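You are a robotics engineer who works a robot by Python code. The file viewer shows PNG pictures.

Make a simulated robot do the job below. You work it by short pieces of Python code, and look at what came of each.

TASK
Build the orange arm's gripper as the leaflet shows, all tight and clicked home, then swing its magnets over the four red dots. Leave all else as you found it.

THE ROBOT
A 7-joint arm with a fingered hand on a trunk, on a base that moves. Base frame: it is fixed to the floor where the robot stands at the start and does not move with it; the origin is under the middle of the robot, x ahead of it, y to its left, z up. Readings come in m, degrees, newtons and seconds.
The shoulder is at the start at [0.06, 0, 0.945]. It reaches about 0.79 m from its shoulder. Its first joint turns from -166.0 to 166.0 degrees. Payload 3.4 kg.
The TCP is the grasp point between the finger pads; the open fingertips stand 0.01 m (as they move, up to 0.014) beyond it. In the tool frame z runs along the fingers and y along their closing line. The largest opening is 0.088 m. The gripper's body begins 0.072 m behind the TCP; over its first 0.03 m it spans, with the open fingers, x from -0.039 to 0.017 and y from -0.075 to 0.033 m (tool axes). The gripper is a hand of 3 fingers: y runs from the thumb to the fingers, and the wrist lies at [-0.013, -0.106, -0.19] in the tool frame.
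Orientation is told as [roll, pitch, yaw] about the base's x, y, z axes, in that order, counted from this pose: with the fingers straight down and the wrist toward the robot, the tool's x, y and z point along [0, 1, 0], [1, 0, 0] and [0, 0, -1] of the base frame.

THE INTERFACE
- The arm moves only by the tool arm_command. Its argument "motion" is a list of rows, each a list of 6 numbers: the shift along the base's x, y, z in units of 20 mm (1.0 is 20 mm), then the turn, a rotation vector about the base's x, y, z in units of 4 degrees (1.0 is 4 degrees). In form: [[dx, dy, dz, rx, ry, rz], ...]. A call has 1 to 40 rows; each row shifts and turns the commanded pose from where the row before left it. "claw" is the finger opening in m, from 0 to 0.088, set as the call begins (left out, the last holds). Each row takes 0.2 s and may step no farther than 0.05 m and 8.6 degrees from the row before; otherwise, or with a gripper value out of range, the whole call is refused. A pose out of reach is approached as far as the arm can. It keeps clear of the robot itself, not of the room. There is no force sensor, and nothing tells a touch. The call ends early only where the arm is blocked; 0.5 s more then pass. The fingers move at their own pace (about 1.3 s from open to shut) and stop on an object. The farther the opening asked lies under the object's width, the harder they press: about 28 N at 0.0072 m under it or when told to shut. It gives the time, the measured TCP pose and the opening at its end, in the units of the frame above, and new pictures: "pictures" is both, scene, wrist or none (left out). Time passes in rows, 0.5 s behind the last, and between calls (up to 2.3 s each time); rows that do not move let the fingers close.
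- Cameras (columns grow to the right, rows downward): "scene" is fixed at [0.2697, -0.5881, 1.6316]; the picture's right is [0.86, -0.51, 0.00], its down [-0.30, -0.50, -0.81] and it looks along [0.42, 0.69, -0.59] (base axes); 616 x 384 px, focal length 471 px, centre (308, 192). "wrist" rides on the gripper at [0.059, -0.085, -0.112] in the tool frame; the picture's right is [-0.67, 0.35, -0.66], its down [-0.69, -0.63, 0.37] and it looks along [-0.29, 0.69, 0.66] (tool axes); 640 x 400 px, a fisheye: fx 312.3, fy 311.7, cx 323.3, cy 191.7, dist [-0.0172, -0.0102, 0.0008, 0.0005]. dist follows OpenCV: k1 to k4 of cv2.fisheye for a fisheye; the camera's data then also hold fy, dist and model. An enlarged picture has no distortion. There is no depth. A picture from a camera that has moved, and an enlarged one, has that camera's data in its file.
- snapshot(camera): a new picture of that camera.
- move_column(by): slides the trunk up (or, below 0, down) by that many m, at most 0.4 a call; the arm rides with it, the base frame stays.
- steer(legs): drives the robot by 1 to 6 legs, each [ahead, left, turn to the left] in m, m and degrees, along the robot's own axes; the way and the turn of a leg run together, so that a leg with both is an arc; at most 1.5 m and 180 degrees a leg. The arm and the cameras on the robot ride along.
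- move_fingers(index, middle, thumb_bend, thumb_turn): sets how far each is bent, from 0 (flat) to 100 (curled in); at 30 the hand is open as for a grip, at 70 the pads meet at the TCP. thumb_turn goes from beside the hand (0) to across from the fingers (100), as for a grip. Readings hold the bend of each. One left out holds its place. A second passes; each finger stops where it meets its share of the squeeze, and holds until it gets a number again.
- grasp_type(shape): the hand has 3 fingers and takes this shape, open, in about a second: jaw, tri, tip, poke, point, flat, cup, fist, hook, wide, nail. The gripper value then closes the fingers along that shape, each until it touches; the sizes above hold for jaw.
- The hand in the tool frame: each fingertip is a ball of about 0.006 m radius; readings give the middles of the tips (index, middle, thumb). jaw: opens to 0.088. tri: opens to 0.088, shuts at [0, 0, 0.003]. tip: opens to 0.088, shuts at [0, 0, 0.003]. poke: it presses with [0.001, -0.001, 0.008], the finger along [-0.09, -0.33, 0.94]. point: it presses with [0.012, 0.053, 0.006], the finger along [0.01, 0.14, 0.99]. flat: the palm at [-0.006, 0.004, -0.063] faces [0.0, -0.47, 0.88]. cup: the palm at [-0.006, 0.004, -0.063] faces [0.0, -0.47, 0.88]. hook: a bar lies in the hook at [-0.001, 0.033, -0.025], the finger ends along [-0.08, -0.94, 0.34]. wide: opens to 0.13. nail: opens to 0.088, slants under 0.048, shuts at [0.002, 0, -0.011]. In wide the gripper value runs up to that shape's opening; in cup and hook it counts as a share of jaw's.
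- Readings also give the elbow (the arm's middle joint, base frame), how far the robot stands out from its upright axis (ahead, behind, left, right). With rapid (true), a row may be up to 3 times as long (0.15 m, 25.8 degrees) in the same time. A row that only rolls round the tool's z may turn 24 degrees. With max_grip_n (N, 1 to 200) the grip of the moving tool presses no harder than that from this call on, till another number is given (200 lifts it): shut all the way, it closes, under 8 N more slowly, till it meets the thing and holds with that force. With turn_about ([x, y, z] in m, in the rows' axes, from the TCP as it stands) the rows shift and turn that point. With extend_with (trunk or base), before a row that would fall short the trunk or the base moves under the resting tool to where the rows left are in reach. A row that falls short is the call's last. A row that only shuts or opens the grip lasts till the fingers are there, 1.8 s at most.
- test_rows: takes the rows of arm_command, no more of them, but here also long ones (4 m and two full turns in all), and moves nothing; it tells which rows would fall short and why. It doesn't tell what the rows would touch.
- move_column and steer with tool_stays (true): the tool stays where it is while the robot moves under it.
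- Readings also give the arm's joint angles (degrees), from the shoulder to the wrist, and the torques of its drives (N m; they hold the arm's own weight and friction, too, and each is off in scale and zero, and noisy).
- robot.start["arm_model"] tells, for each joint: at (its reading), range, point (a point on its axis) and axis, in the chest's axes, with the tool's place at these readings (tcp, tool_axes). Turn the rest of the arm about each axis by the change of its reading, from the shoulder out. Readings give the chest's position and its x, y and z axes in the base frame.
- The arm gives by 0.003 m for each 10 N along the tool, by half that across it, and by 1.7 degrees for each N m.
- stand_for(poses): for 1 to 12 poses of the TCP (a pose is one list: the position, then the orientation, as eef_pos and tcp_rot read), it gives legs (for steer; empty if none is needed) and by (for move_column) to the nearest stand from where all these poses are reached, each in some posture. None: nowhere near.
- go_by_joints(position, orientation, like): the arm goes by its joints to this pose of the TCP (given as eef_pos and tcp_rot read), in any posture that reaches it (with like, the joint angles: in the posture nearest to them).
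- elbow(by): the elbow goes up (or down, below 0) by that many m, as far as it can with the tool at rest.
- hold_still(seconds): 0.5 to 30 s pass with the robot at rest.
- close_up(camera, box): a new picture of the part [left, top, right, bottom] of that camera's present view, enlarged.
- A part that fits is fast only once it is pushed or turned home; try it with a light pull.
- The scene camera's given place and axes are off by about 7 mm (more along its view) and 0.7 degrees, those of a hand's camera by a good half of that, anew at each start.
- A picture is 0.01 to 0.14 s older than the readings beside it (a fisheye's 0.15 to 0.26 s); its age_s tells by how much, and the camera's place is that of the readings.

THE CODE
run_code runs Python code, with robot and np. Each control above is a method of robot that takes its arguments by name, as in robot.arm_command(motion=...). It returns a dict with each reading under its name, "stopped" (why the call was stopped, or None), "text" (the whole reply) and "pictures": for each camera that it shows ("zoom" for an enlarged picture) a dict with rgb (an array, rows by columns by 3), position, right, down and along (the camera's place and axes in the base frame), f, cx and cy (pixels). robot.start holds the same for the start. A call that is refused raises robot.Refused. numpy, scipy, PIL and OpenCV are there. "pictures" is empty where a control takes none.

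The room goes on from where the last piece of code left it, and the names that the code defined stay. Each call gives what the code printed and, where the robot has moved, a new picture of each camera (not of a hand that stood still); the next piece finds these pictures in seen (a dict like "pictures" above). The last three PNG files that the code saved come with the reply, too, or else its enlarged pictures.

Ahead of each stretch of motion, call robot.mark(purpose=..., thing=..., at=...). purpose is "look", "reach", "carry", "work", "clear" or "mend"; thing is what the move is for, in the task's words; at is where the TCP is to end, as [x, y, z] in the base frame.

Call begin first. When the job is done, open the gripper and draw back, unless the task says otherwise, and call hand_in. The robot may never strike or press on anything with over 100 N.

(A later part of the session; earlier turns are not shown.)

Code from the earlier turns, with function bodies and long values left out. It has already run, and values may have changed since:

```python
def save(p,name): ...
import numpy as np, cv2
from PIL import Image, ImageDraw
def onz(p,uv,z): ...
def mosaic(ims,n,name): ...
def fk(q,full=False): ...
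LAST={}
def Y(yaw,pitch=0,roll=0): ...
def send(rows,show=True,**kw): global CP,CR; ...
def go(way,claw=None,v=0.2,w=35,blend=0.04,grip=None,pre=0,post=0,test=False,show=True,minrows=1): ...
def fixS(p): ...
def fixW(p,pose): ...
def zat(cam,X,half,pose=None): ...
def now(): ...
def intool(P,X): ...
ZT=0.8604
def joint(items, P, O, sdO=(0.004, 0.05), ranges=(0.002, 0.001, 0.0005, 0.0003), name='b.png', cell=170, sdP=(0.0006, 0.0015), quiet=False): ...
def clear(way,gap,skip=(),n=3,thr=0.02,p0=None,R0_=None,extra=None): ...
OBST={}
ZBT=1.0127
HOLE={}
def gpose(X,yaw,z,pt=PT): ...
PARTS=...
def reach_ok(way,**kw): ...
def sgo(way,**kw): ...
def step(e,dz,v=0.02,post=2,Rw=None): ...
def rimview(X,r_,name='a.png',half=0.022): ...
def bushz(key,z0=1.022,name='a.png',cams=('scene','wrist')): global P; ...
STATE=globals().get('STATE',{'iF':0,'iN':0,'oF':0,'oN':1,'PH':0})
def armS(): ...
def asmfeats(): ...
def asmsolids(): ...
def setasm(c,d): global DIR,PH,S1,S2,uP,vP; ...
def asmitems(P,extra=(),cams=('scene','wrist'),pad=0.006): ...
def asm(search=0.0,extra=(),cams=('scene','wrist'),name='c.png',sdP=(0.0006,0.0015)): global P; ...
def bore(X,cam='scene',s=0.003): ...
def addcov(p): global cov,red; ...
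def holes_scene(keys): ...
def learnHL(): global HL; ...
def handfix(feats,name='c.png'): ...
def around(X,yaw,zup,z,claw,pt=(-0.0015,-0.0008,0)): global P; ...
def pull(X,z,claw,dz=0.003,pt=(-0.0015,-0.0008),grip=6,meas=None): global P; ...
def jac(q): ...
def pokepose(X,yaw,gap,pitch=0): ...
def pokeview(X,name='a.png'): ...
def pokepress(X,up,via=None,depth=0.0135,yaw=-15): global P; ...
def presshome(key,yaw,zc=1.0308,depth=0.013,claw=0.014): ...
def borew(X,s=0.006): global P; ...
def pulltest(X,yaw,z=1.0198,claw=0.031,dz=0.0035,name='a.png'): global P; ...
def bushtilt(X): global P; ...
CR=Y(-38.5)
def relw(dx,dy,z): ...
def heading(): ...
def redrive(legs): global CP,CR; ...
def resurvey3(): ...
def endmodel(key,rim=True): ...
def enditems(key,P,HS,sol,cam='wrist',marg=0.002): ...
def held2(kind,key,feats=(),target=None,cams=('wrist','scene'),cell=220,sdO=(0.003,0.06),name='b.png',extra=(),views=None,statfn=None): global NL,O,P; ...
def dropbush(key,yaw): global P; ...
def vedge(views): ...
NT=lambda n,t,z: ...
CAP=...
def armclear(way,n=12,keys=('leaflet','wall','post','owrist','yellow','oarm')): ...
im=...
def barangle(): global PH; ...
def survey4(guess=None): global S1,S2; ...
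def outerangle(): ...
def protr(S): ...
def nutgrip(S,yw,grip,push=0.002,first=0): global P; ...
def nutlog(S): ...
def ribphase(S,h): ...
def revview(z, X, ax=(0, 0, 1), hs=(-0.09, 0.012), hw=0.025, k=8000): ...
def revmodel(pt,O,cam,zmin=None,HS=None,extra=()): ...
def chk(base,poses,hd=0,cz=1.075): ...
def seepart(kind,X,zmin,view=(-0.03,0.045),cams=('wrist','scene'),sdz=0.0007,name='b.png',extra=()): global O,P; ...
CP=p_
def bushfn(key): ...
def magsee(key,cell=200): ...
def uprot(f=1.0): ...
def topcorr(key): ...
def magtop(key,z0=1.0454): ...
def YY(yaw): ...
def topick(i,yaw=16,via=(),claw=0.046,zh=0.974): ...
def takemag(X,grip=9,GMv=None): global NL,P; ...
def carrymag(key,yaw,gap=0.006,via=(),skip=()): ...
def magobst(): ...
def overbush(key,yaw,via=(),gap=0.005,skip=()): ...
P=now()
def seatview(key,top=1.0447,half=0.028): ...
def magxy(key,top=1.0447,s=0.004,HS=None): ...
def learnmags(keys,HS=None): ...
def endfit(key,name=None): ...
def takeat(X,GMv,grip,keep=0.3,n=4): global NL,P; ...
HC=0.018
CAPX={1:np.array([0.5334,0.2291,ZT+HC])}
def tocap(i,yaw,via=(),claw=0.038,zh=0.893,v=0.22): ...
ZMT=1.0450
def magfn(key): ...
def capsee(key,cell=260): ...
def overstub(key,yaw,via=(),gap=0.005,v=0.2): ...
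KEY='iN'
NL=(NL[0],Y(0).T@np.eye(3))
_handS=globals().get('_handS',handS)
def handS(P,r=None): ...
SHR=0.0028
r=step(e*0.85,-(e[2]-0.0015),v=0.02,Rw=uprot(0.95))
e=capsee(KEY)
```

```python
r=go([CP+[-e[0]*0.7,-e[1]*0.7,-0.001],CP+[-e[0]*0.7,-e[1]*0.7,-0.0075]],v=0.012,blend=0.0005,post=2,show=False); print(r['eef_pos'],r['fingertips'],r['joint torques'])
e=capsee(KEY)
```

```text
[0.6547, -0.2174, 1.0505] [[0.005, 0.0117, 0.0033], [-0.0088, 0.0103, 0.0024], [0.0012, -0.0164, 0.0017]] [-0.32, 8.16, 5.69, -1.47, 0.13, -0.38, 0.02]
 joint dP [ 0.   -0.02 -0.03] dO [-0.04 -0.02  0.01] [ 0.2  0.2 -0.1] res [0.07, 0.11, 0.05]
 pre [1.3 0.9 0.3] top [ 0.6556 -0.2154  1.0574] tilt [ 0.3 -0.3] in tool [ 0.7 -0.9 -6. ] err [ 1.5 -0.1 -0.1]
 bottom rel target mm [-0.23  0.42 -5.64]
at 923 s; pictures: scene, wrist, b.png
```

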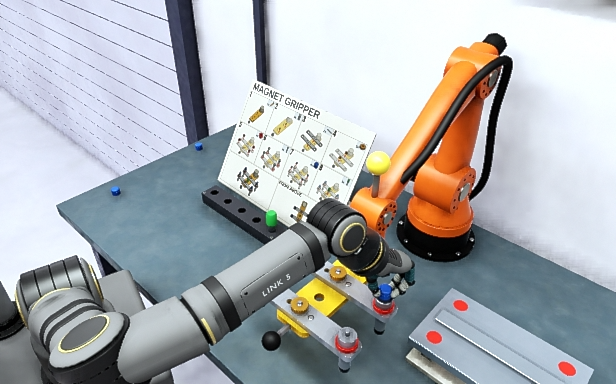

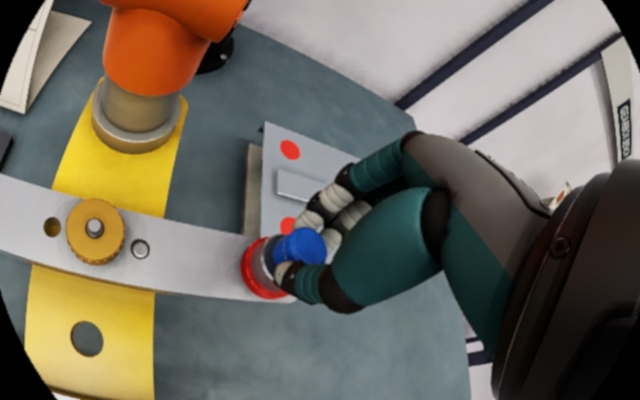

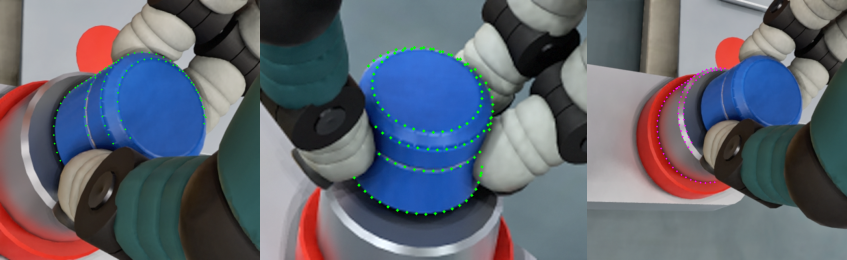

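```python
r=go([CP+[0,0,-0.0052]],v=0.01,post=2,show=False); print(r['eef_pos'],r['fingertips'],r['joint torques'])
e=capsee(KEY,cell=330)
```

```text
[0.6555, -0.2159, 1.0462] [[0.005, 0.0117, 0.0033], [-0.0088, 0.0103, 0.0024], [-0.0001, -0.0153, 0.002]] [-0.05, 7.82, 4.82, -1.36, 0.03, -0.08, -0.04]
 joint dP [-0.05  0.03  0.09] dO [ 0.01 -0.06 -0.01] [ 0.3  0.2 -1.8] res [0.06, 0.16, 0.03]
 pre [0.8 1.  0.1] top [ 0.6556 -0.2155  1.054 ] tilt [ 0.4 -0.7] in tool [ 0.3 -0.8 -6.2] err [1.5 0.2 1.6]
 bottom rel target mm [-0.24  0.45 -8.96]
at 925 s; pictures: scene, wrist, b.png
```

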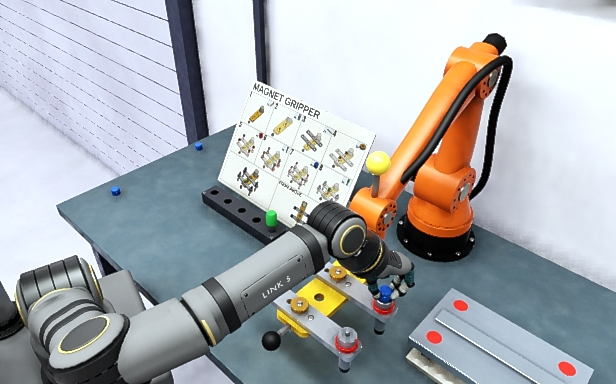

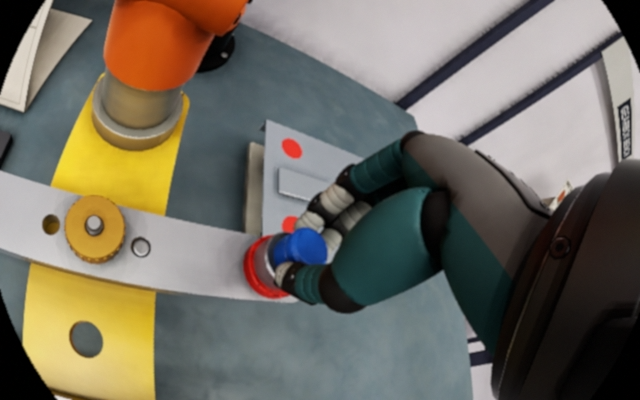

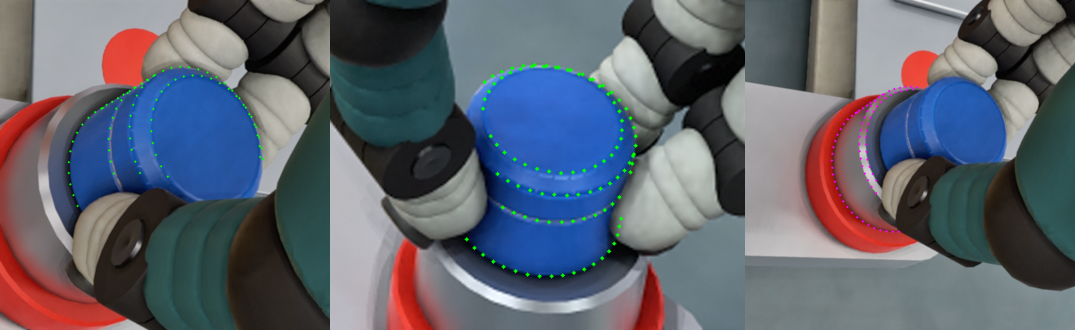

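```python
def capz(key,guess=1.0535,HS=None):
    # cap top by the scene camera, on the magnet's axis as fitted in the same picture
    X=np.r_[HOLE[key][:2],ZMT]; z=fixS(zat('scene',X-[0,0,0.006],0.03)); HS=np.vstack([handS(P),armS()])
    Oc=(np.r_[X[:2],guess],np.eye(3)); Om=(X,np.eye(3)); pt=dict(cyl=[(0.015,-0.024,-0.011)],circ=[(0.014,-0.010),(0.015,-0.011),(0.015,-0.024)])
    for k in range(2):
        it=[(z,revmodel(pt,Om,z['position'],None,HS,[(Oc,PARTS['cap']['cyl'],-0.001)]),True,False)]
        _,Om=joint(it,(np.zeros(3),np.eye(3)),Om,sdO=(np.array([.003,.003,.00002]),0.001),ranges=(0.002,0.001,0.0005,0.0003) if k==0 else (0.0007,0.0003),name='t1.png',quiet=True,cell=384)
    Oc=(np.r_[Om[0][:2],guess],np.eye(3))
    for k in range(2):
        it=[(z,revmodel(PARTS['cap'],Oc,z['position'],None,HS),True,False)]
        _,Oc=joint(it,(np.zeros(3),np.eye(3)),Oc,sdO=(np.array([.0001,.0001,.003]),0.001),ranges=(0.0015,0.001,0.0005,0.0003) if k==0 else (0.0007,0.0003),name='t2.png',quiet=True,cell=384)
    print('  magnet moved',((Om[0]-X)*1000)[:2].round(2),'cap top over stub top %.2f'%((Oc[0][2]-ZMT)*1000),'cap xy',((Oc[0]-Om[0])*1000)[:2].round(2))
    im=z['rgb'][:,86:530].copy(); return Oc[0],Om[0],im
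import os
def tidy():
    for f in ('t1.png','t2.png'):
        if os.path.exists(f): os.remove(f)
robot.mark(purpose='work',thing='cap',at=np.r_[HOLE[KEY][:2],1.062].tolist())
r=send([[0]*6],claw=0.030,show=False)
c,R=gpose(HOLE[KEY],-14,1.068,np.array([0.0,0.0005,0])); R=YY(-14)
r=sgo([(CP+[0,0,0.012],CR),(c,R)],v=0.05,blend=0.003,post=1,show=False)
P=now(); Xc,Xm,im0=capz(KEY)
r=send([[0]*6]*1,claw=0.0,max_grip_n=25,show=False); P=now(); print(r['eef_pos'],r['fingertips'],(intool(P,Xc)*1000).round(1))
zs=fixS(zat('scene',Xc,0.03)); mosaic([im0,zs['rgb'][:,86:530]],2,'a.png'); tidy()
```

```text
magnet moved [0.01 0.08] cap top over stub top 9.57 cap xy [-0.21  0.23]
[0.6551, -0.2167, 1.0675] [[0.0059, -0.0007, 0.0021], [-0.0092, -0.0003, 0.0036], [-0.0005, 0.0026, 0.0003]] [ 1.4  0.2 13.6]
at 929 s; pictures: scene, wrist, a.png
```

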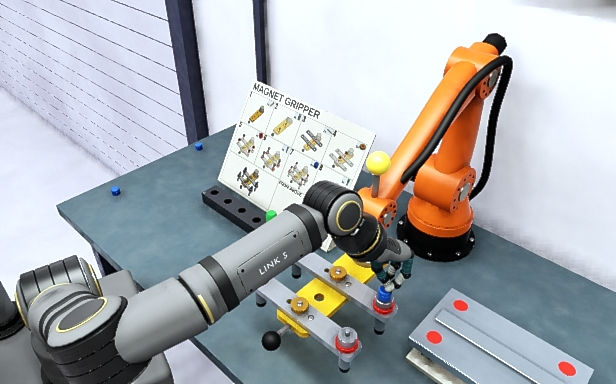

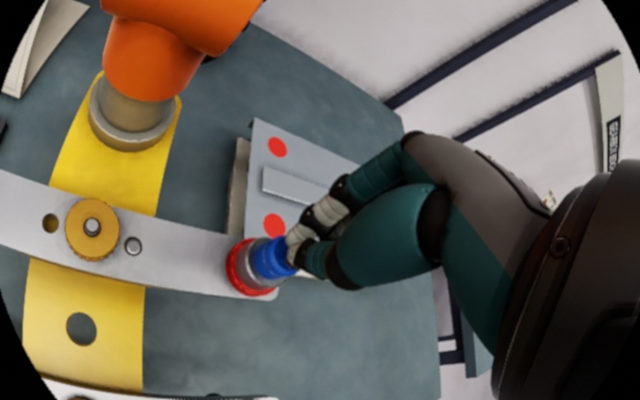

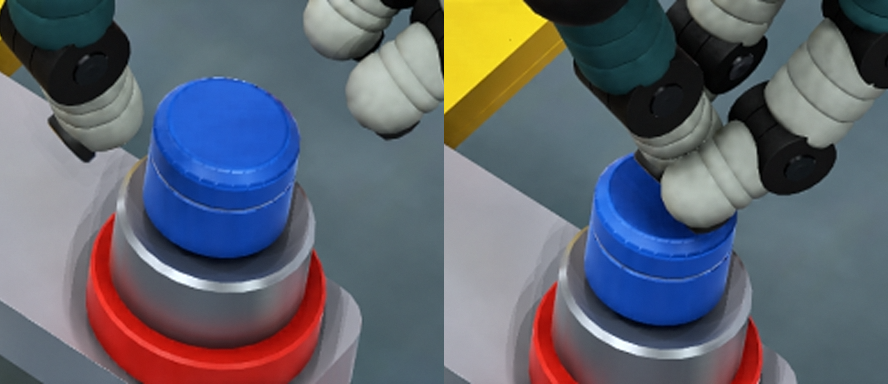

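```python
dxy=P[1]@np.array([0.001,0,0])
r=go([CP+[dxy[0],dxy[1],-0.002],np.r_[(CP+dxy)[:2],1.0500]],v=0.025,blend=0.001,post=2,show=False); print(' pressed',r['eef_pos'],'err',((np.array(r['eef_pos'])-CP)*1000).round(1),r['joint torques'],r['fingertips'],r['stopped'])
P=now(); Xc,Xm,im1=capz(KEY); mosaic([im0,im1],2,'a.png'); tidy()
```

```text
pressed [0.6559, -0.2145, 1.061] err [ 1.5 -0.2 11. ] [-0.6, 2.41, -4.13, 3.39, 1.3, 2.74, -0.23] [[0.0053, -0.0014, 0.0014], [-0.01, -0.0008, 0.001], [-0.0016, 0.0054, -0.0012]] None
  magnet moved [-0.38  0.1 ] cap top over stub top 9.79 cap xy [-0.19  0.2 ]
at 931 s; pictures: scene, wrist, a.png
```

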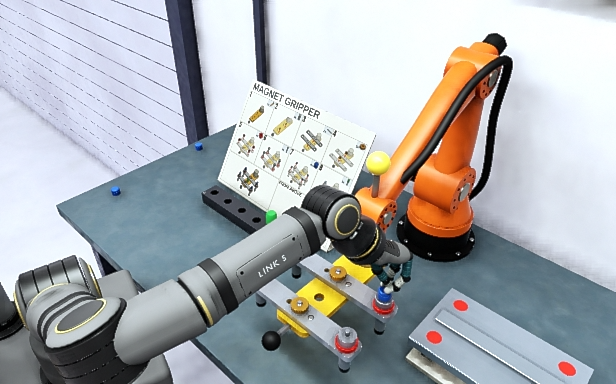

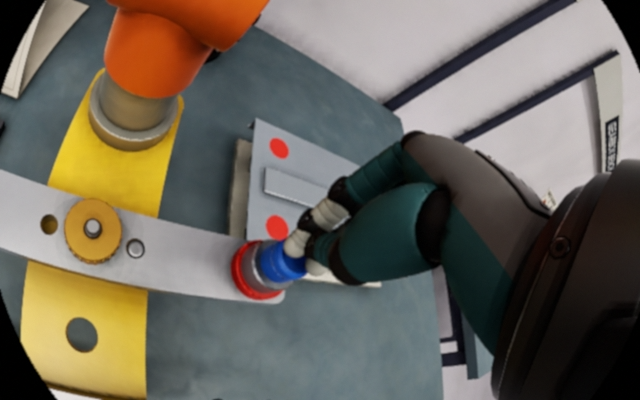

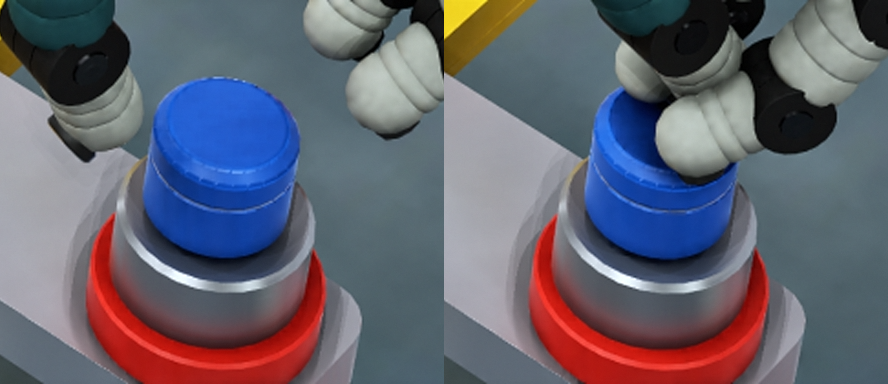

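```python
def force(t0,r=None):
    r=r or LAST; q=np.array(r['joint angles']); J=np.array([(fk(q+np.eye(7)[i]*0.01)[0]-fk(q)[0])/np.radians(0.01) for i in range(7)])
    dt=np.array(r['joint torques'])-np.array(t0); F=np.linalg.lstsq(J,dt,rcond=None)[0]
    return F.round(1),(dt/np.where(np.abs(J[:,2])>0.04,J[:,2],np.nan)).round(1)
T0=[-0.32, 8.16, 5.69, -1.47, 0.13, -0.38, 0.02]
print(force(T0))
zs=fixS(zat('scene',Xm-[0,0,0.004],0.018)); zw=fixW(zat('wrist',Xm-[0,0,0.004],0.022,P),P)
mosaic([revview(z,Xm,hs=(-0.036,0.022),hw=0.02,k=12000) for z in (zs,zw)],2,'a.png')
Image.fromarray((255*(zw['rgb']/255.)**0.6).astype('u1')).save('b.png')
```

```text
(array([ -2.9,   1.7, -24. ]), array([  nan, -23.4, -24.3, -27.2,   nan, -30.5,   nan]))
at 931 s; pictures: a.png, b.png
```

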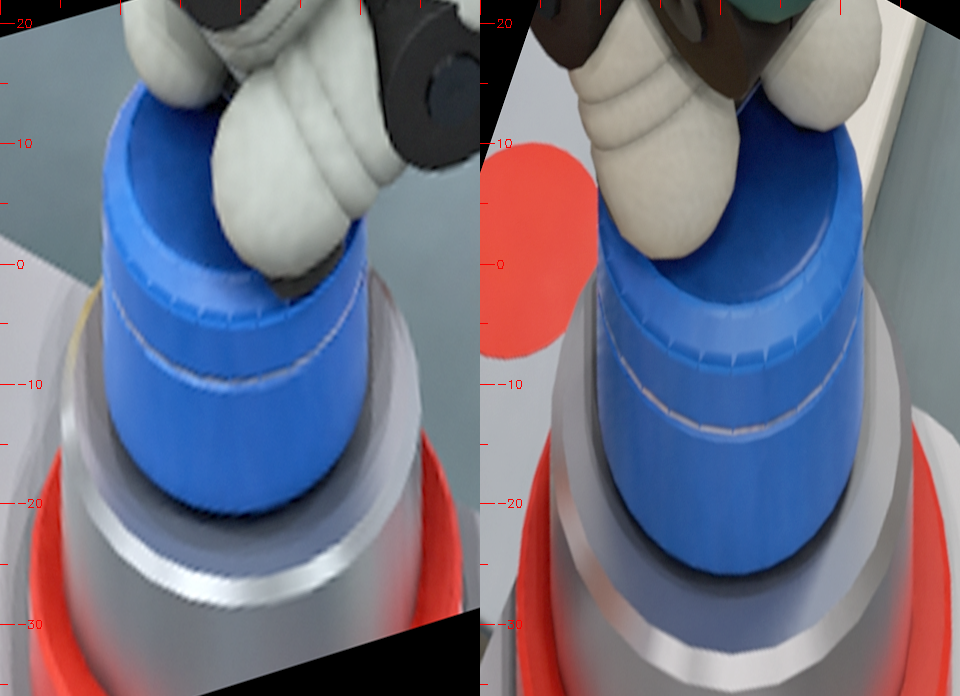

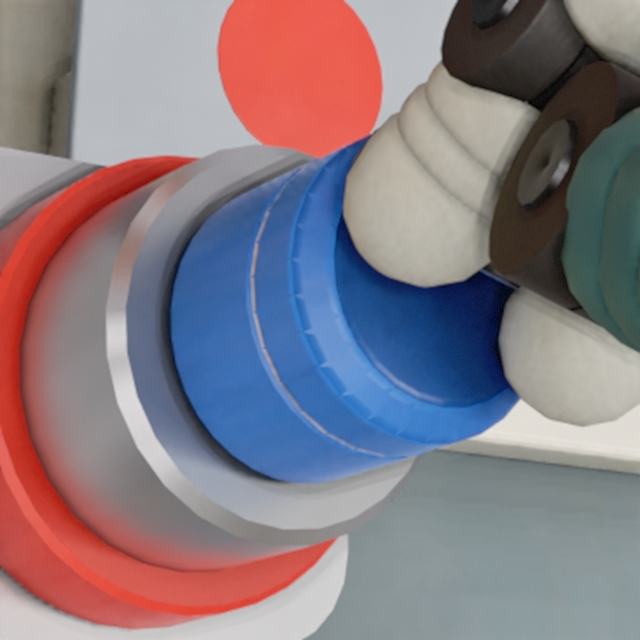

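```python
r=go([CP+[0,0,-0.004]],v=0.015,post=2,show=False); print(' pressed',r['eef_pos'],'err',((np.array(r['eef_pos'])-CP)*1000).round(1),r['fingertips'],r['stopped'],force(T0))
P=now(); Xc,Xm,im2=capz(KEY); mosaic([im0,im1,im2],3,'a.png'); tidy()
```

```text
pressed [0.6566, -0.2136, 1.0597] err [ 2.2  0.7 13.7] [[0.0037, -0.0039, -0.0005], [-0.0079, -0.0055, -0.002], [-0.0014, 0.0082, -0.002]] None (array([ -6.4,   1.8, -27.2]), array([  nan, -27.4, -28.1, -32.5,   nan, -39.2,   nan]))
  magnet moved [-1.8   0.39] cap top over stub top 9.87 cap xy [-0.29  0.29]
at 933 s; pictures: scene, wrist, a.png
```

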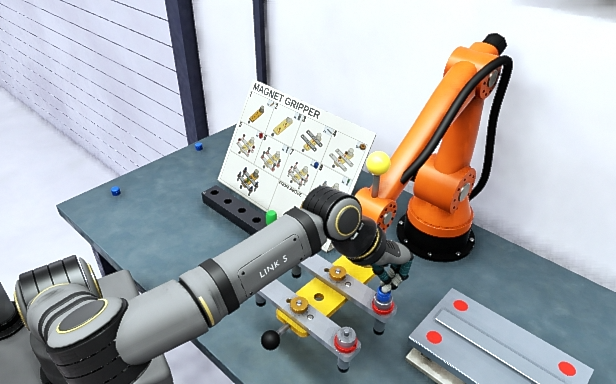

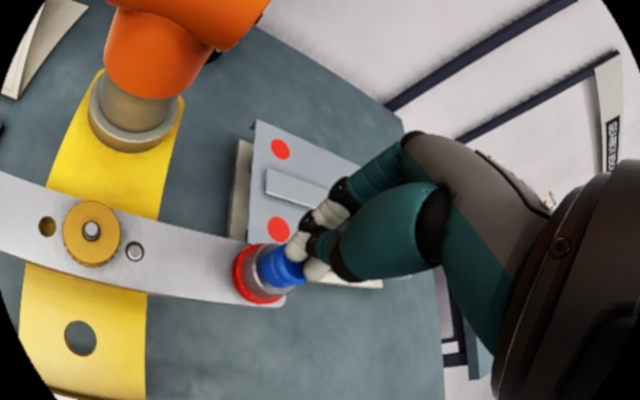

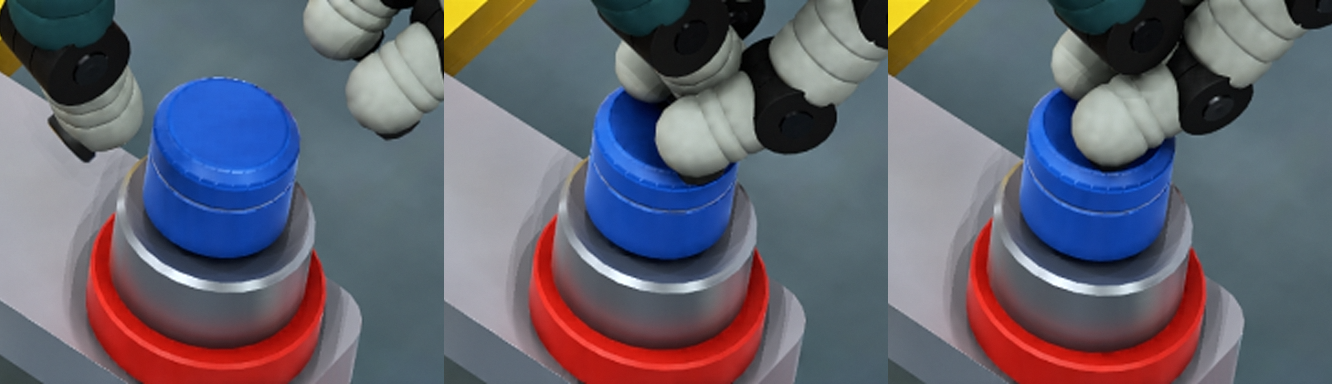

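```python
r=sgo([CP+[0,0,0.021]],v=0.03,show=False)
r=send([[0]*6]*3,claw=0.034,show=False)
P=now(); HOLE[KEY]=np.r_[Xm[:2],ZBT]; Xc,Xm,im3=capz(KEY); HOLE[KEY]=np.r_[Xm[:2],ZBT]; print(r['eef_pos'],r['fingertips'])
def cappull(key,Xc,dz=0.004,grip=7,GCv=np.array([-0.0015,-0.0014,-0.0045])):
    global P
    d=P[1]@(intool(P,Xc)-GCv); d[:2]*=0.8
    r=sgo([CP+[d[0],d[1],-0.003],CP+d],v=0.04,blend=0.002,show=False)
    r=send([[0]*6]*3,claw=0.0,max_grip_n=grip,show=False)
    P=now(); z0=fixS(zat('scene',Xc-[0,0,0.014],0.03)); print(' gripped',P[0],r['fingertips'])
    r=go([CP+[0,0,dz]],v=0.012,post=2,show=False)
    P=now(); z1=fixS(zat('scene',Xc-[0,0,0.014],0.03)); print(' pulled',P[0],r['fingertips'],((P[0]-CP)*1000).round(1),r['joint torques'])
    return z0['rgb'][:,86:530],z1['rgb'][:,86:530]
i0,i1=cappull(KEY,Xc); mosaic([im3,i0,i1],3,'a.png'); tidy()
```

```text
magnet moved [ 0.05 -0.25] cap top over stub top 9.60 cap xy [-0.22  0.23]
[0.6543, -0.2165, 1.0681] [[0.0049, 0.023, 0.0022], [-0.0098, 0.0229, 0.0029], [-0.0006, -0.0236, 0.0031]]
 gripped [ 0.6557 -0.2141  1.0495] [[0.0048, 0.012, 0.003], [-0.0105, 0.0134, 0.004], [-0.0003, -0.0162, 0.0014]]
 pulled [ 0.6562 -0.2137  1.0524] [[0.0048, 0.012, 0.003], [-0.0091, 0.014, 0.0043], [0.0011, -0.0159, 0.0024]] [ 1.1 -0.3 -0.9] [-0.08, 8.59, 6.45, -2.63, -0.18, -0.63, 0.0]
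at 942 s; pictures: scene, wrist, a.png
```

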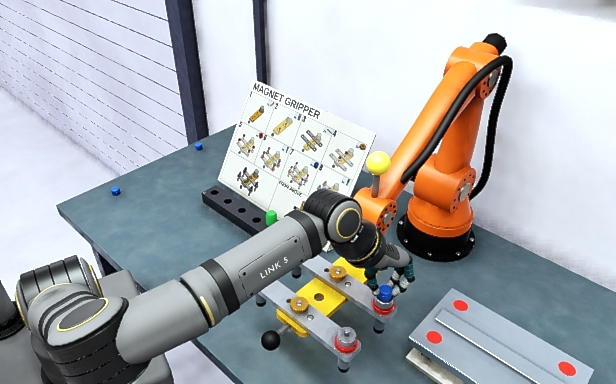

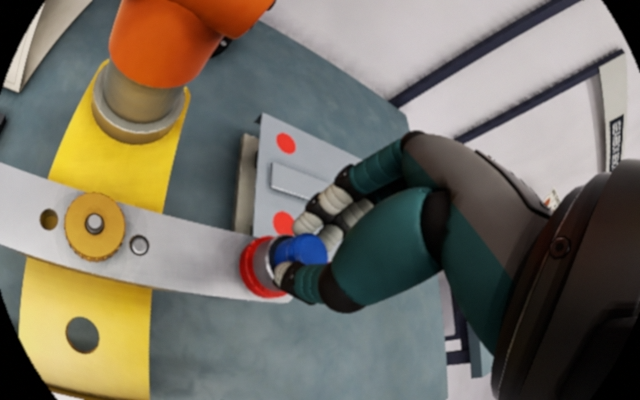

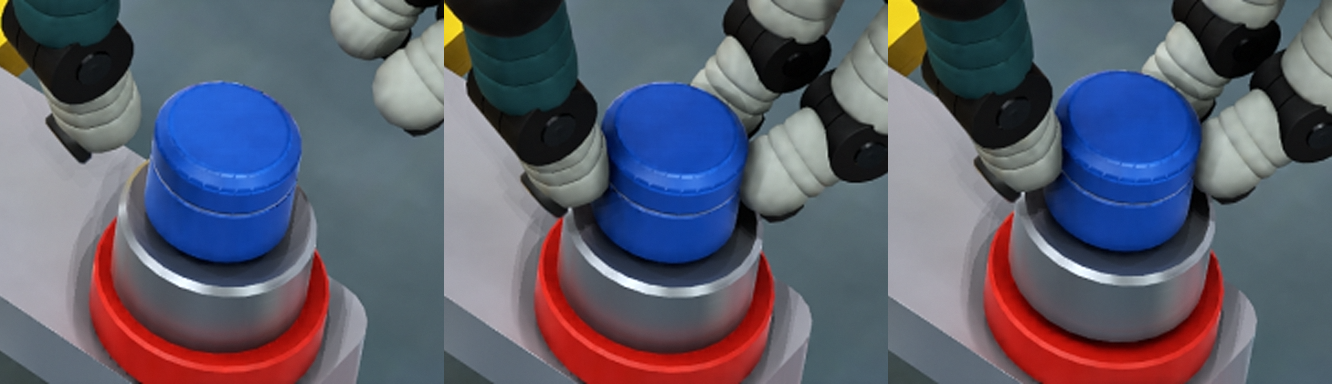

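```python
STATE[KEY]=3; ZCT=ZMT+0.0096
ims=[]
for i in (2,3,4):
    X=np.r_[CAP[i][:2],ZT+HC]; z=fixS(zat('scene',X-[0,0,0.009],0.026)); O_=(X,np.eye(3))
    if i<4:
        m=(z['rgb'][...,2].astype(int)-z['rgb'][...,0]>80); ys,xs=np.nonzero(m); Xc=onz(z,(xs.mean(),ys.mean()),ZT+0.009); O_=(np.r_[Xc[:2],ZT+HC],np.eye(3))
        for k in range(2):
            _,O_=joint([(z,revmodel(PARTS['cap'],O_,z['position']),True,False)],(np.zeros(3),np.eye(3)),O_,sdO=(np.array([.005,.005,.00002]),0.001),ranges=(0.002,0.001,0.0005),name='t1.png',quiet=True,cell=240)
        CAPX[i]=O_[0]; ims.append(np.array(Image.open('t1.png'))); print(i,O_[0].round(4),CAP[i])
mosaic(ims,2,'a.png'); tidy()
c,R=gpose(CAPX[2],55,0.893)
via=[(CP+[0,0,-0.004+0.04],CR),(np.array([0.585,-0.12,1.095]),YY(-4)),(np.array([0.545,0.12,1.08]),YY(16)),(np.array([0.44,0.42,1.0]),YY(45))]
way=via+[(np.r_[c[:2],0.925],YY(55)),(c,YY(55))]
clear(way,0.038,skip=('dowel',),thr=0.03); armclear(way); print(reach_ok(way,v=0.25,w=40))
```

```text
2 [0.3615 0.5566 0.8784] [0.36  0.556 0.878]
3 [0.641  0.6657 0.8784] [0.638 0.666 0.878]
clearance: [('cap2', 6, 'thumb', 0.99), ('topiN', 7, 'thumb', 0.0)]
arm clearance {} q end [-91.  44. -20.  85.  -1.  19.  26.] elbow [0.21  0.217 1.241]
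True
at 942 s; pictures: scene, wrist, a.png
```

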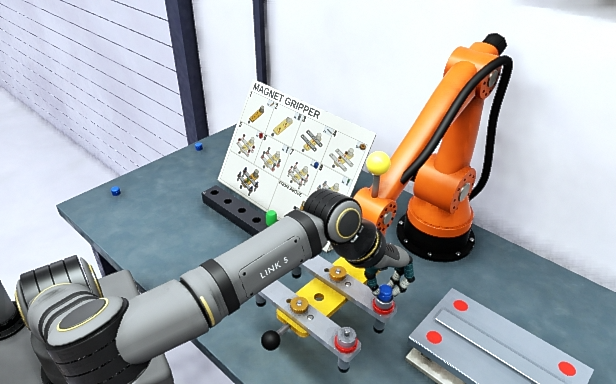

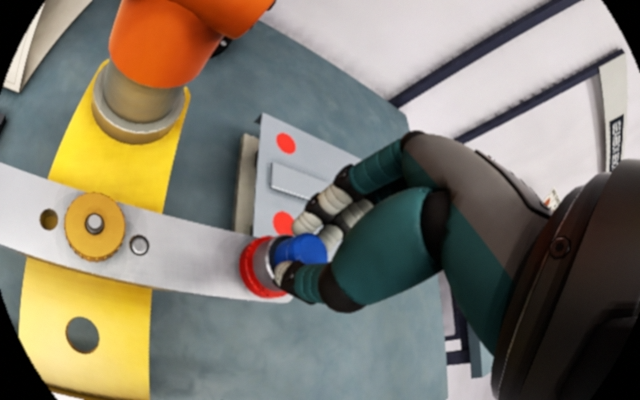

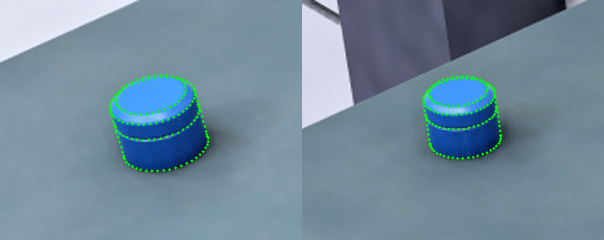

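```python
robot.mark(purpose='clear',thing='cap',at=(CP+[0,0,0.036]).tolist())
r=go([CP+[0,0,-0.004]],v=0.02,show=False); r=send([[0]*6]*2,claw=0.038,show=False)
via=[(CP+[0,0,0.04],CR),(np.array([0.585,-0.12,1.095]),YY(-4)),(np.array([0.545,0.12,1.08]),YY(16)),(np.array([0.44,0.42,1.0]),YY(45))]
r=tocap(2,55,via=via,v=0.26); print(r['joint angles'],r['tcp_rot'])
SHR=0.001
X=seepart('cap',CAPX[2],None,view=(-0.009,0.024),cams=('wrist',),sdz=0.0005)
survey4(); Xc,Xm,im=capz('iN',ZCT); save({'rgb':im},'a.png'); tidy()
```

```text
clearance: [('cap2', 6, 'thumb', 0.99), ('topiN', 7, 'thumb', 0.0)]
arm clearance {} q end [-93.  45. -24.  85.   5.  19.  21.] elbow [0.202 0.219 1.239]
Traceback (most recent call last):
  File "code332", line 4, in <module>
    r=tocap(2,55,via=via,v=0.26); print(r['joint angles'],r['tcp_rot'])
  File "code319", line 10, in tocap
    return sgo(way,claw=claw,v=v,w=40,blend=0.03,post=2,show=False)
  File "code163", line 12, in sgo
    r=go(way,**kw)
Refused: row 3 steps farther than a row can; nothing moved
at 944 s; pictures: scene, wrist
```

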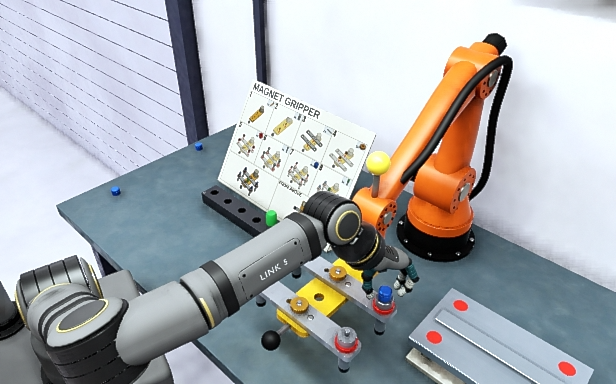

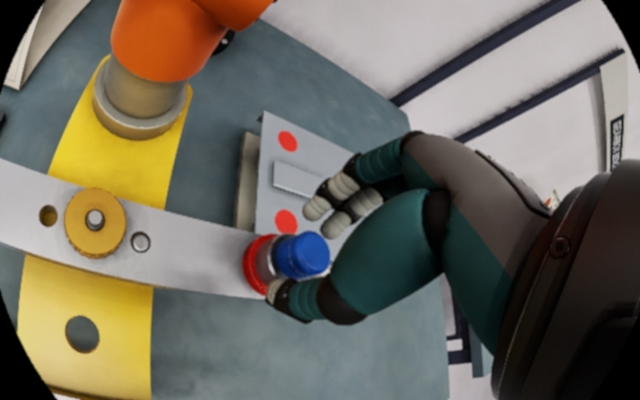

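```python
r=tocap(2,55,via=via,v=0.23); print(r['joint angles'],r['tcp_rot'])
SHR=0.001
X=seepart('cap',CAPX[2],None,view=(-0.009,0.024),cams=('wrist',),sdz=0.0005)
survey4(); Xc,Xm,im=capz('iN',ZCT); save({'rgb':im},'a.png'); tidy()
```

```text
clearance: [('cap2', 6, 'thumb', 0.99), ('topiN', 7, 'thumb', 0.0)]
arm clearance {} q end [-93.  45. -24.  85.   5.  19.  21.] elbow [0.202 0.219 1.239]
[-86.3, 41.9, -14.4, 87.0, -12.4, 18.0, 34.3] [0.5, 0.2, 54.9]
 joint dP [ 0.   -0.   -0.25] dO [-0.11  0.01  0.18] [ 0.  -0.1  0. ] res [0.07]
 part [0.3609 0.5574 0.8788] vs guess [-0.6  0.8  0.4] in tool [-0.4 -1.7 16.8] err [ 1.3 -0.2  2.6]
 PH [ 0.5781 -0.1355] DIR 15.98 len 99.9 moved [-0.2  0.5]
  magnet moved [-0.12 -1.18] cap top over stub top 9.69 cap xy [-0.22  0.23]
at 951 s; pictures: scene, wrist, b.png, a.png
```

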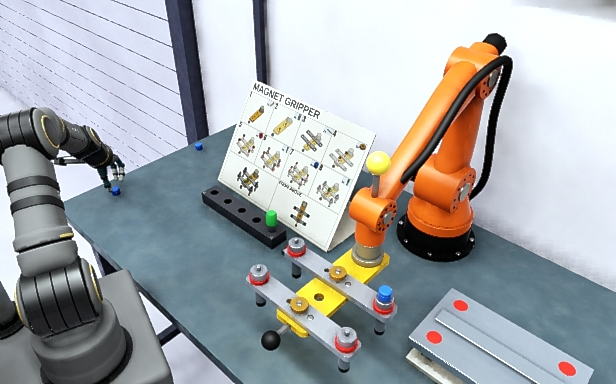

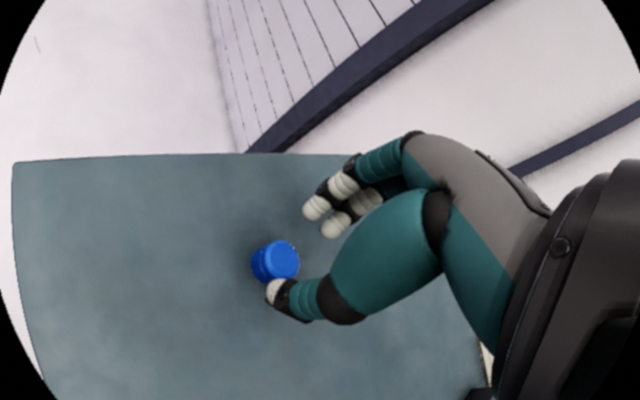

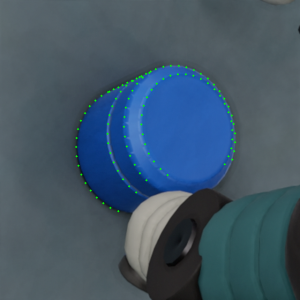

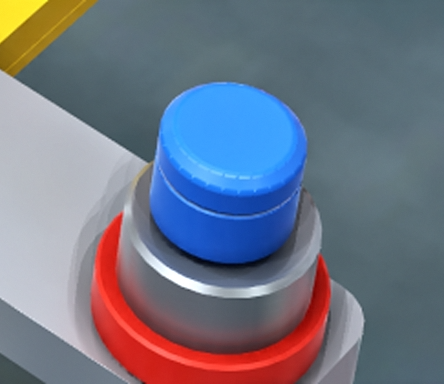

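```python
GC=np.array([-0.0015,-0.0014,-0.004])
r=takeat(X,GC,7,keep=0.4,n=3); assert 0.008<r['finger_gap']<0.026
KEY='oN'; OBST.pop('cap2',None); NL=(NL[0],Y(0).T@np.eye(3))
r=overstub(KEY,-14,via=[CP+[0,0,0.05],(np.array([0.45,0.40,1.02]),YY(42)),(np.array([0.53,0.13,1.09]),YY(16)),(np.array([0.545,-0.12,1.10]),YY(-6))],gap=0.007,v=0.23)
SHR=0.0028
print(r['fingertips'],r['tcp_rot'],r['joint angles']); e=capsee(KEY); e=capsee(KEY,cell=330)
```

```text
grip [0.3604, 0.5584, 0.8731] [[0.0051, 0.0127, 0.0031], [-0.0093, 0.0117, 0.0026], [0.0004, -0.0155, 0.0023]] 0.0159
oN magnet vs model [-0.1 -0.1]
clearance: [('topoN', 4, 'held', 0.99)]
arm clearance {} q end [-63. -40. -83. 107. -43.  45.   4.] elbow [ 0.155 -0.147  1.279]
[[0.0045, 0.0122, 0.003], [-0.0102, 0.0105, 0.003], [-0.0002, -0.0135, 0.002]] [-0.4, -0.1, -13.7] [-62.2, -40.8, -82.8, 107.7, -43.9, 44.4, 4.0]
 joint dP [0.02 0.06 0.02] dO [-0.02  0.09  0.07] [-0.2  0.   0.3] res [0.07, 0.13, 0.04]
 pre [1.2 0.9 0.5] top [ 0.5579 -0.2454  1.0713] tilt [ 1.5 -2.4] in tool [-2.5 -0.3 -7.3] err [-0.9  0.1 -1.5]
 bottom rel target mm [-1.66 -0.08  8.36]
 joint dP [0.02 0.06 0.02] dO [ 0.01  0.04 -0.03] [-0.1 -0.1 -0.4] res [0.07, 0.12, 0.03]
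 pre [1.3 0.9 0.5] top [ 0.5578 -0.2454  1.0714] tilt [ 1.2 -2.2] in tool [-2.5 -0.4 -7.3] err [-0.9  0.1 -1.4]
 bottom rel target mm [-1.64 -0.11  8.43]
at 960 s; pictures: scene, wrist, b.png
```

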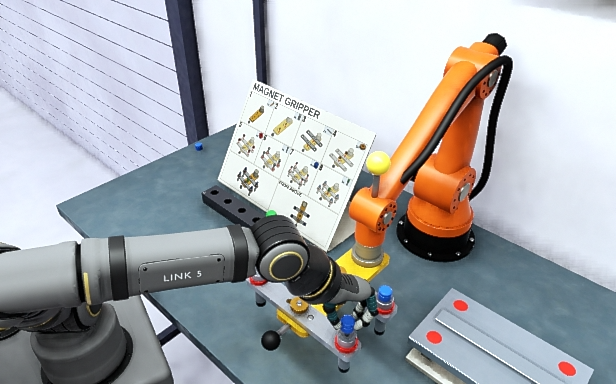

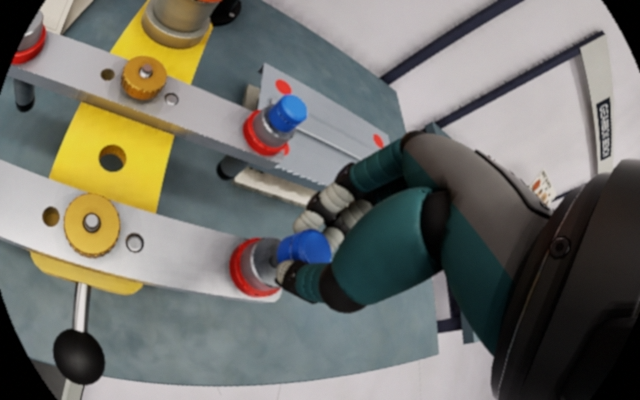

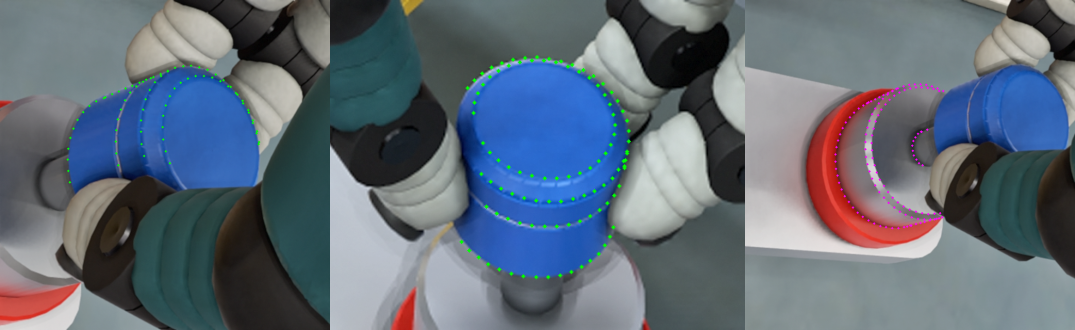

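```python
r=step(e*0.7,-(e[2]-0.0015),v=0.02,Rw=uprot(0.9))
e=capsee(KEY)
```

```text
t 961.4 [0.5614, -0.2431, 1.0578] err [ 0.7 -0.4 -0.7] [[0.0045, 0.0122, 0.003], [-0.0102, 0.0105, 0.003], [-0.0002, -0.0135, 0.002]] None
 joint dP [-0.03  0.06  0.11] dO [0.01 0.06 0.03] [-0.3 -0.2  0. ] res [0.06, 0.12, 0.04]
 pre [0.9 1.2 0. ] top [ 0.5615 -0.2443  1.0647] tilt [-0.2 -0.3] in tool [-2.8  0.  -6.7] err [ 1.6  0.9 -0.7]
 bottom rel target mm [2.51 0.38 1.68]
at 961 s; pictures: scene, wrist, b.png
```

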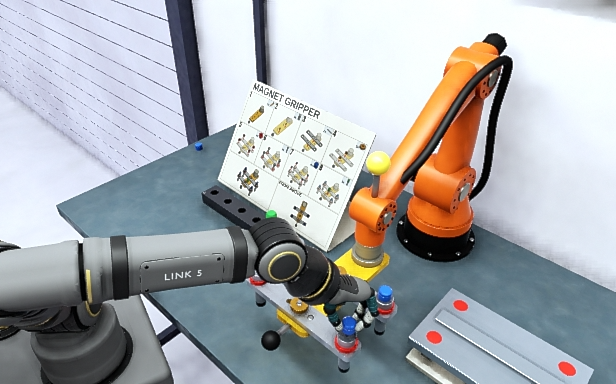

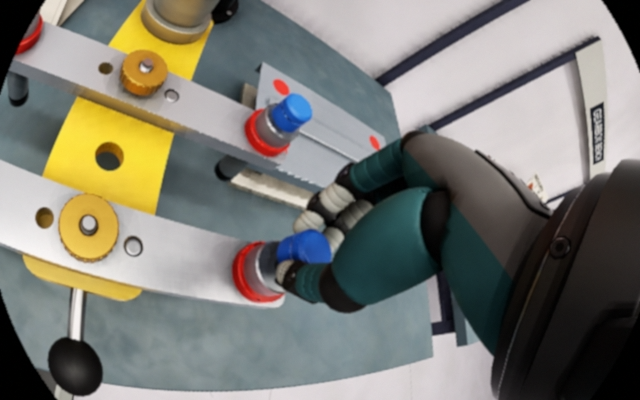

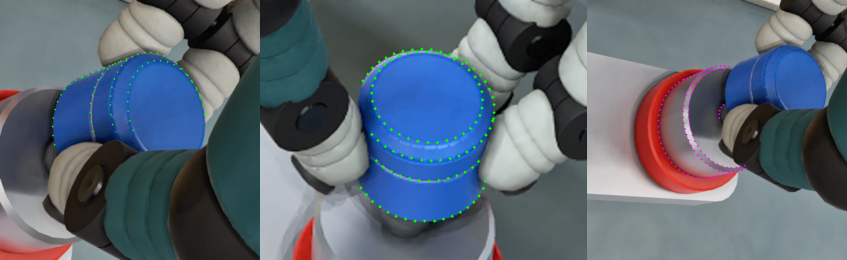

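```python
r=go([CP+[-e[0]*0.85,-e[1]*0.85,-0.0006]],v=0.008,post=2,show=False); print(r['eef_pos'])
e=capsee(KEY)
```

```text
[0.5592, -0.2442, 1.0573]
 joint dP [ 0.03 -0.03 -0.06] dO [0.01 0.   0.01] [-0.1  0.1 -0.2] res [0.05, 0.11, 0.04]
 pre [ 0.8  1.4 -0. ] top [ 0.5593 -0.2454  1.0647] tilt [-0.9 -0.1] in tool [-2.9 -0.3 -6.8] err [ 1.9  0.1 -0.1]
 bottom rel target mm [ 0.51 -0.77  1.65]
at 963 s; pictures: scene, wrist, b.png
```

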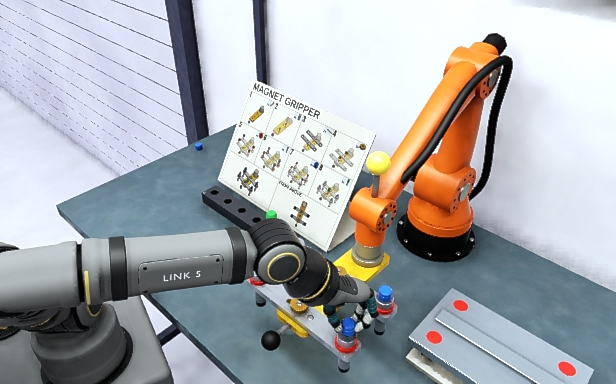

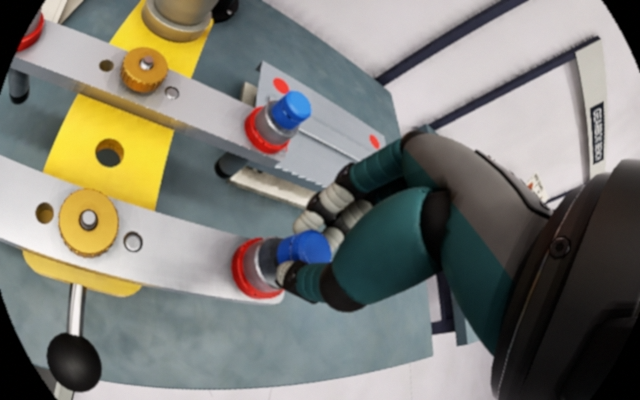

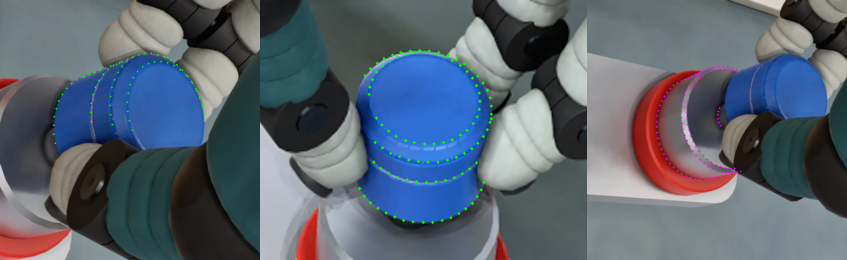

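```python
r=go([CP+[-e[0]*0.7,-e[1]*0.7,-0.001],CP+[-e[0]*0.7,-e[1]*0.7,-0.0085]],v=0.012,blend=0.0005,post=1,show=False); print(r['eef_pos'],r['fingertips'],r['joint torques']); T0=r['joint torques']
e=capsee(KEY)
```

```text
[0.5588, -0.2433, 1.0485] [[0.0045, 0.0122, 0.003], [-0.0102, 0.0117, 0.0035], [-0.0009, -0.0138, 0.0019]] [-0.37, 4.31, 3.88, -4.26, -0.03, -0.62, -0.01]
 joint dP [-0.11  0.14  0.26] dO [-0.    0.08  0.12] [-0.1 -0.1 -0. ] res [0.06, 0.12, 0.05]
 pre [1.2 1.1 0.6] top [ 0.5599 -0.2445  1.0562] tilt [0.8 1.6] in tool [-2.9  0.6 -6.3] err [1.9 0.7 0.4]
 bottom rel target mm [ 0.56 -0.43 -6.79]
at 964 s; pictures: scene, wrist, b.png
```

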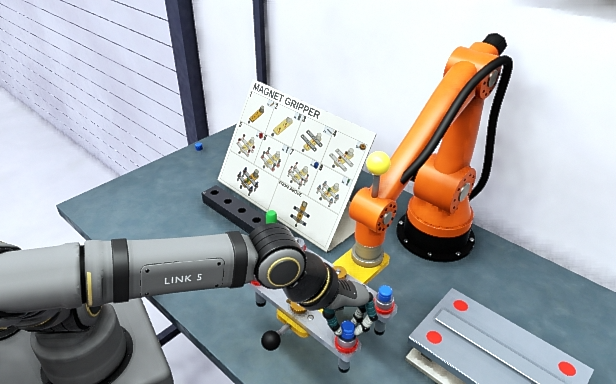

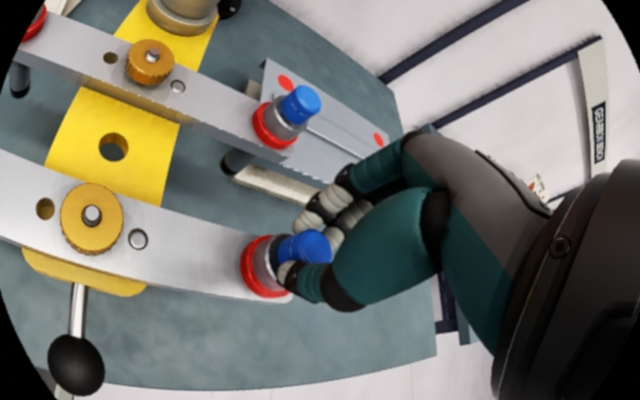

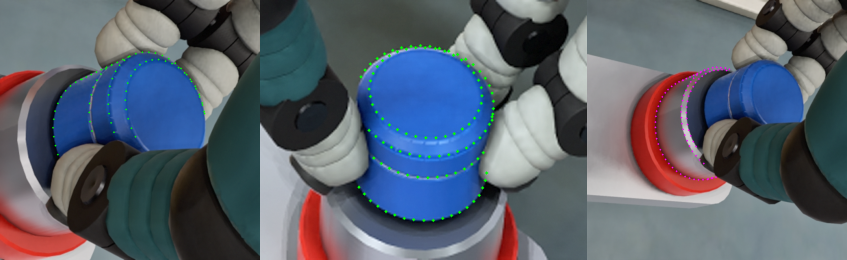

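```python
def pushpull(key,togo,depth=0.008,grip=14,up=0.0035):
    global P
    robot.mark(purpose='work',thing='cap',at=(CP-[0,0,togo]).tolist())
    Xc=np.r_[HOLE[key][:2],ZCT]; view=lambda:fixS(zat('scene',Xc-[0,0,0.014],0.03))['rgb'][:,86:530]
    r=go([CP+[0,0,-togo-depth]],v=0.014,grip=grip,post=2,show=False); P=now()
    print(' pushed',P[0],'err',((P[0]-CP)*1000).round(1),r['fingertips'],force(T0)[0]); i0=view(); zp=P[0][2]
    r=go([np.r_[CP[:2],zp+up+0.0005]],v=0.02,post=2,show=False); P=now()
    print(' pulled',P[0],'err',((P[0]-CP)*1000).round(1),r['fingertips'],force(T0)[0]); i1=view()
    mosaic([i0,i1],2,'a.png')
pushpull(KEY,0.002)
```

```text
pushed [ 0.5598 -0.2428  1.0449] err [ 1.6 -0.2  5.5] [[0.0054, 0.0113, 0.0016], [-0.0102, 0.0117, 0.0035], [-0.0004, -0.0138, 0.0019]] [-1.3  0.3 -8.1]
 pulled [ 0.5599 -0.2427  1.0479] err [ 1.8 -0.2 -1. ] [[0.0045, 0.0109, 0.0025], [-0.0094, 0.0117, 0.0031], [-0.0004, -0.0138, 0.0019]] [-3.6  1.7  4.5]
at 968 s; pictures: scene, wrist, a.png
```

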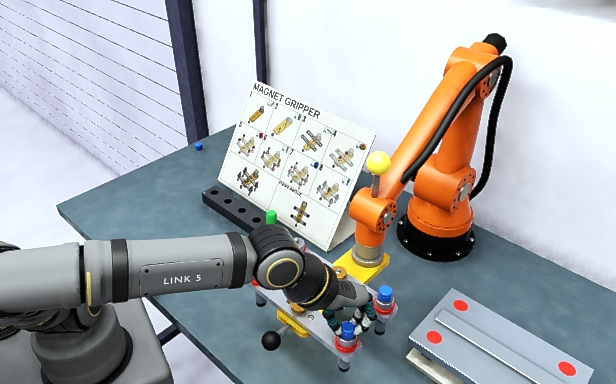

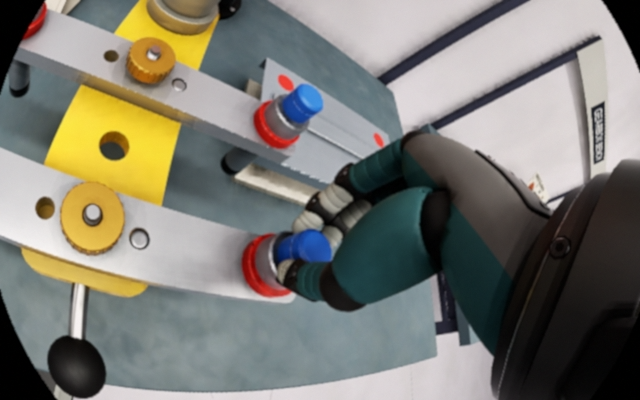

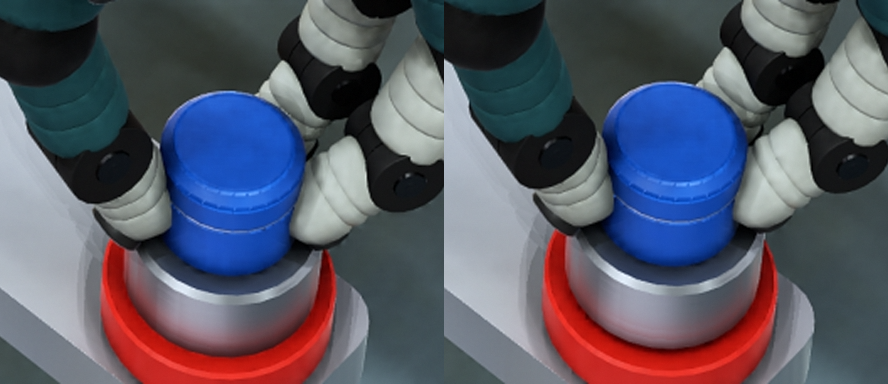

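```python
robot.mark(purpose='clear',thing='cap',at=(CP+[0,0,0.03]).tolist())
r=go([CP+[0,0,-0.0035]],v=0.02,show=False); r=send([[0]*6]*2,claw=0.038,show=False)
r=sgo([CP+[0,0,0.03],CP+[-0.005,0.03,0.045]],v=0.1,blend=0.01,post=2,show=False); STATE[KEY]=3
P=now(); SHR=0.001
ims=[]
for k in ('oN','iN'):
    Xc,Xm,im=capz(k,ZCT-0.0008); HOLE[k]=np.r_[Xm[:2],ZBT]
    zs=fixS(zat('scene',Xm-[0,0,0.004],0.02)); ims.append(revview(zs,Xm,hs=(-0.04,0.024),hw=0.02,k=10000))
    zw=fixW(zat('wrist',Xm-[0,0,0.004],0.026,P),P); ims.append(revview(zw,Xm,hs=(-0.04,0.024),hw=0.02,k=10000))
mosaic(ims,4,'a.png'); tidy()
```

```text
magnet moved [ 0.86 -0.45] cap top over stub top 8.77 cap xy [-0.01  0.01]
  magnet moved [ 0.24 -1.4 ] cap top over stub top 9.74 cap xy [-0.21  0.22]
at 972 s; pictures: scene, wrist, a.png
```

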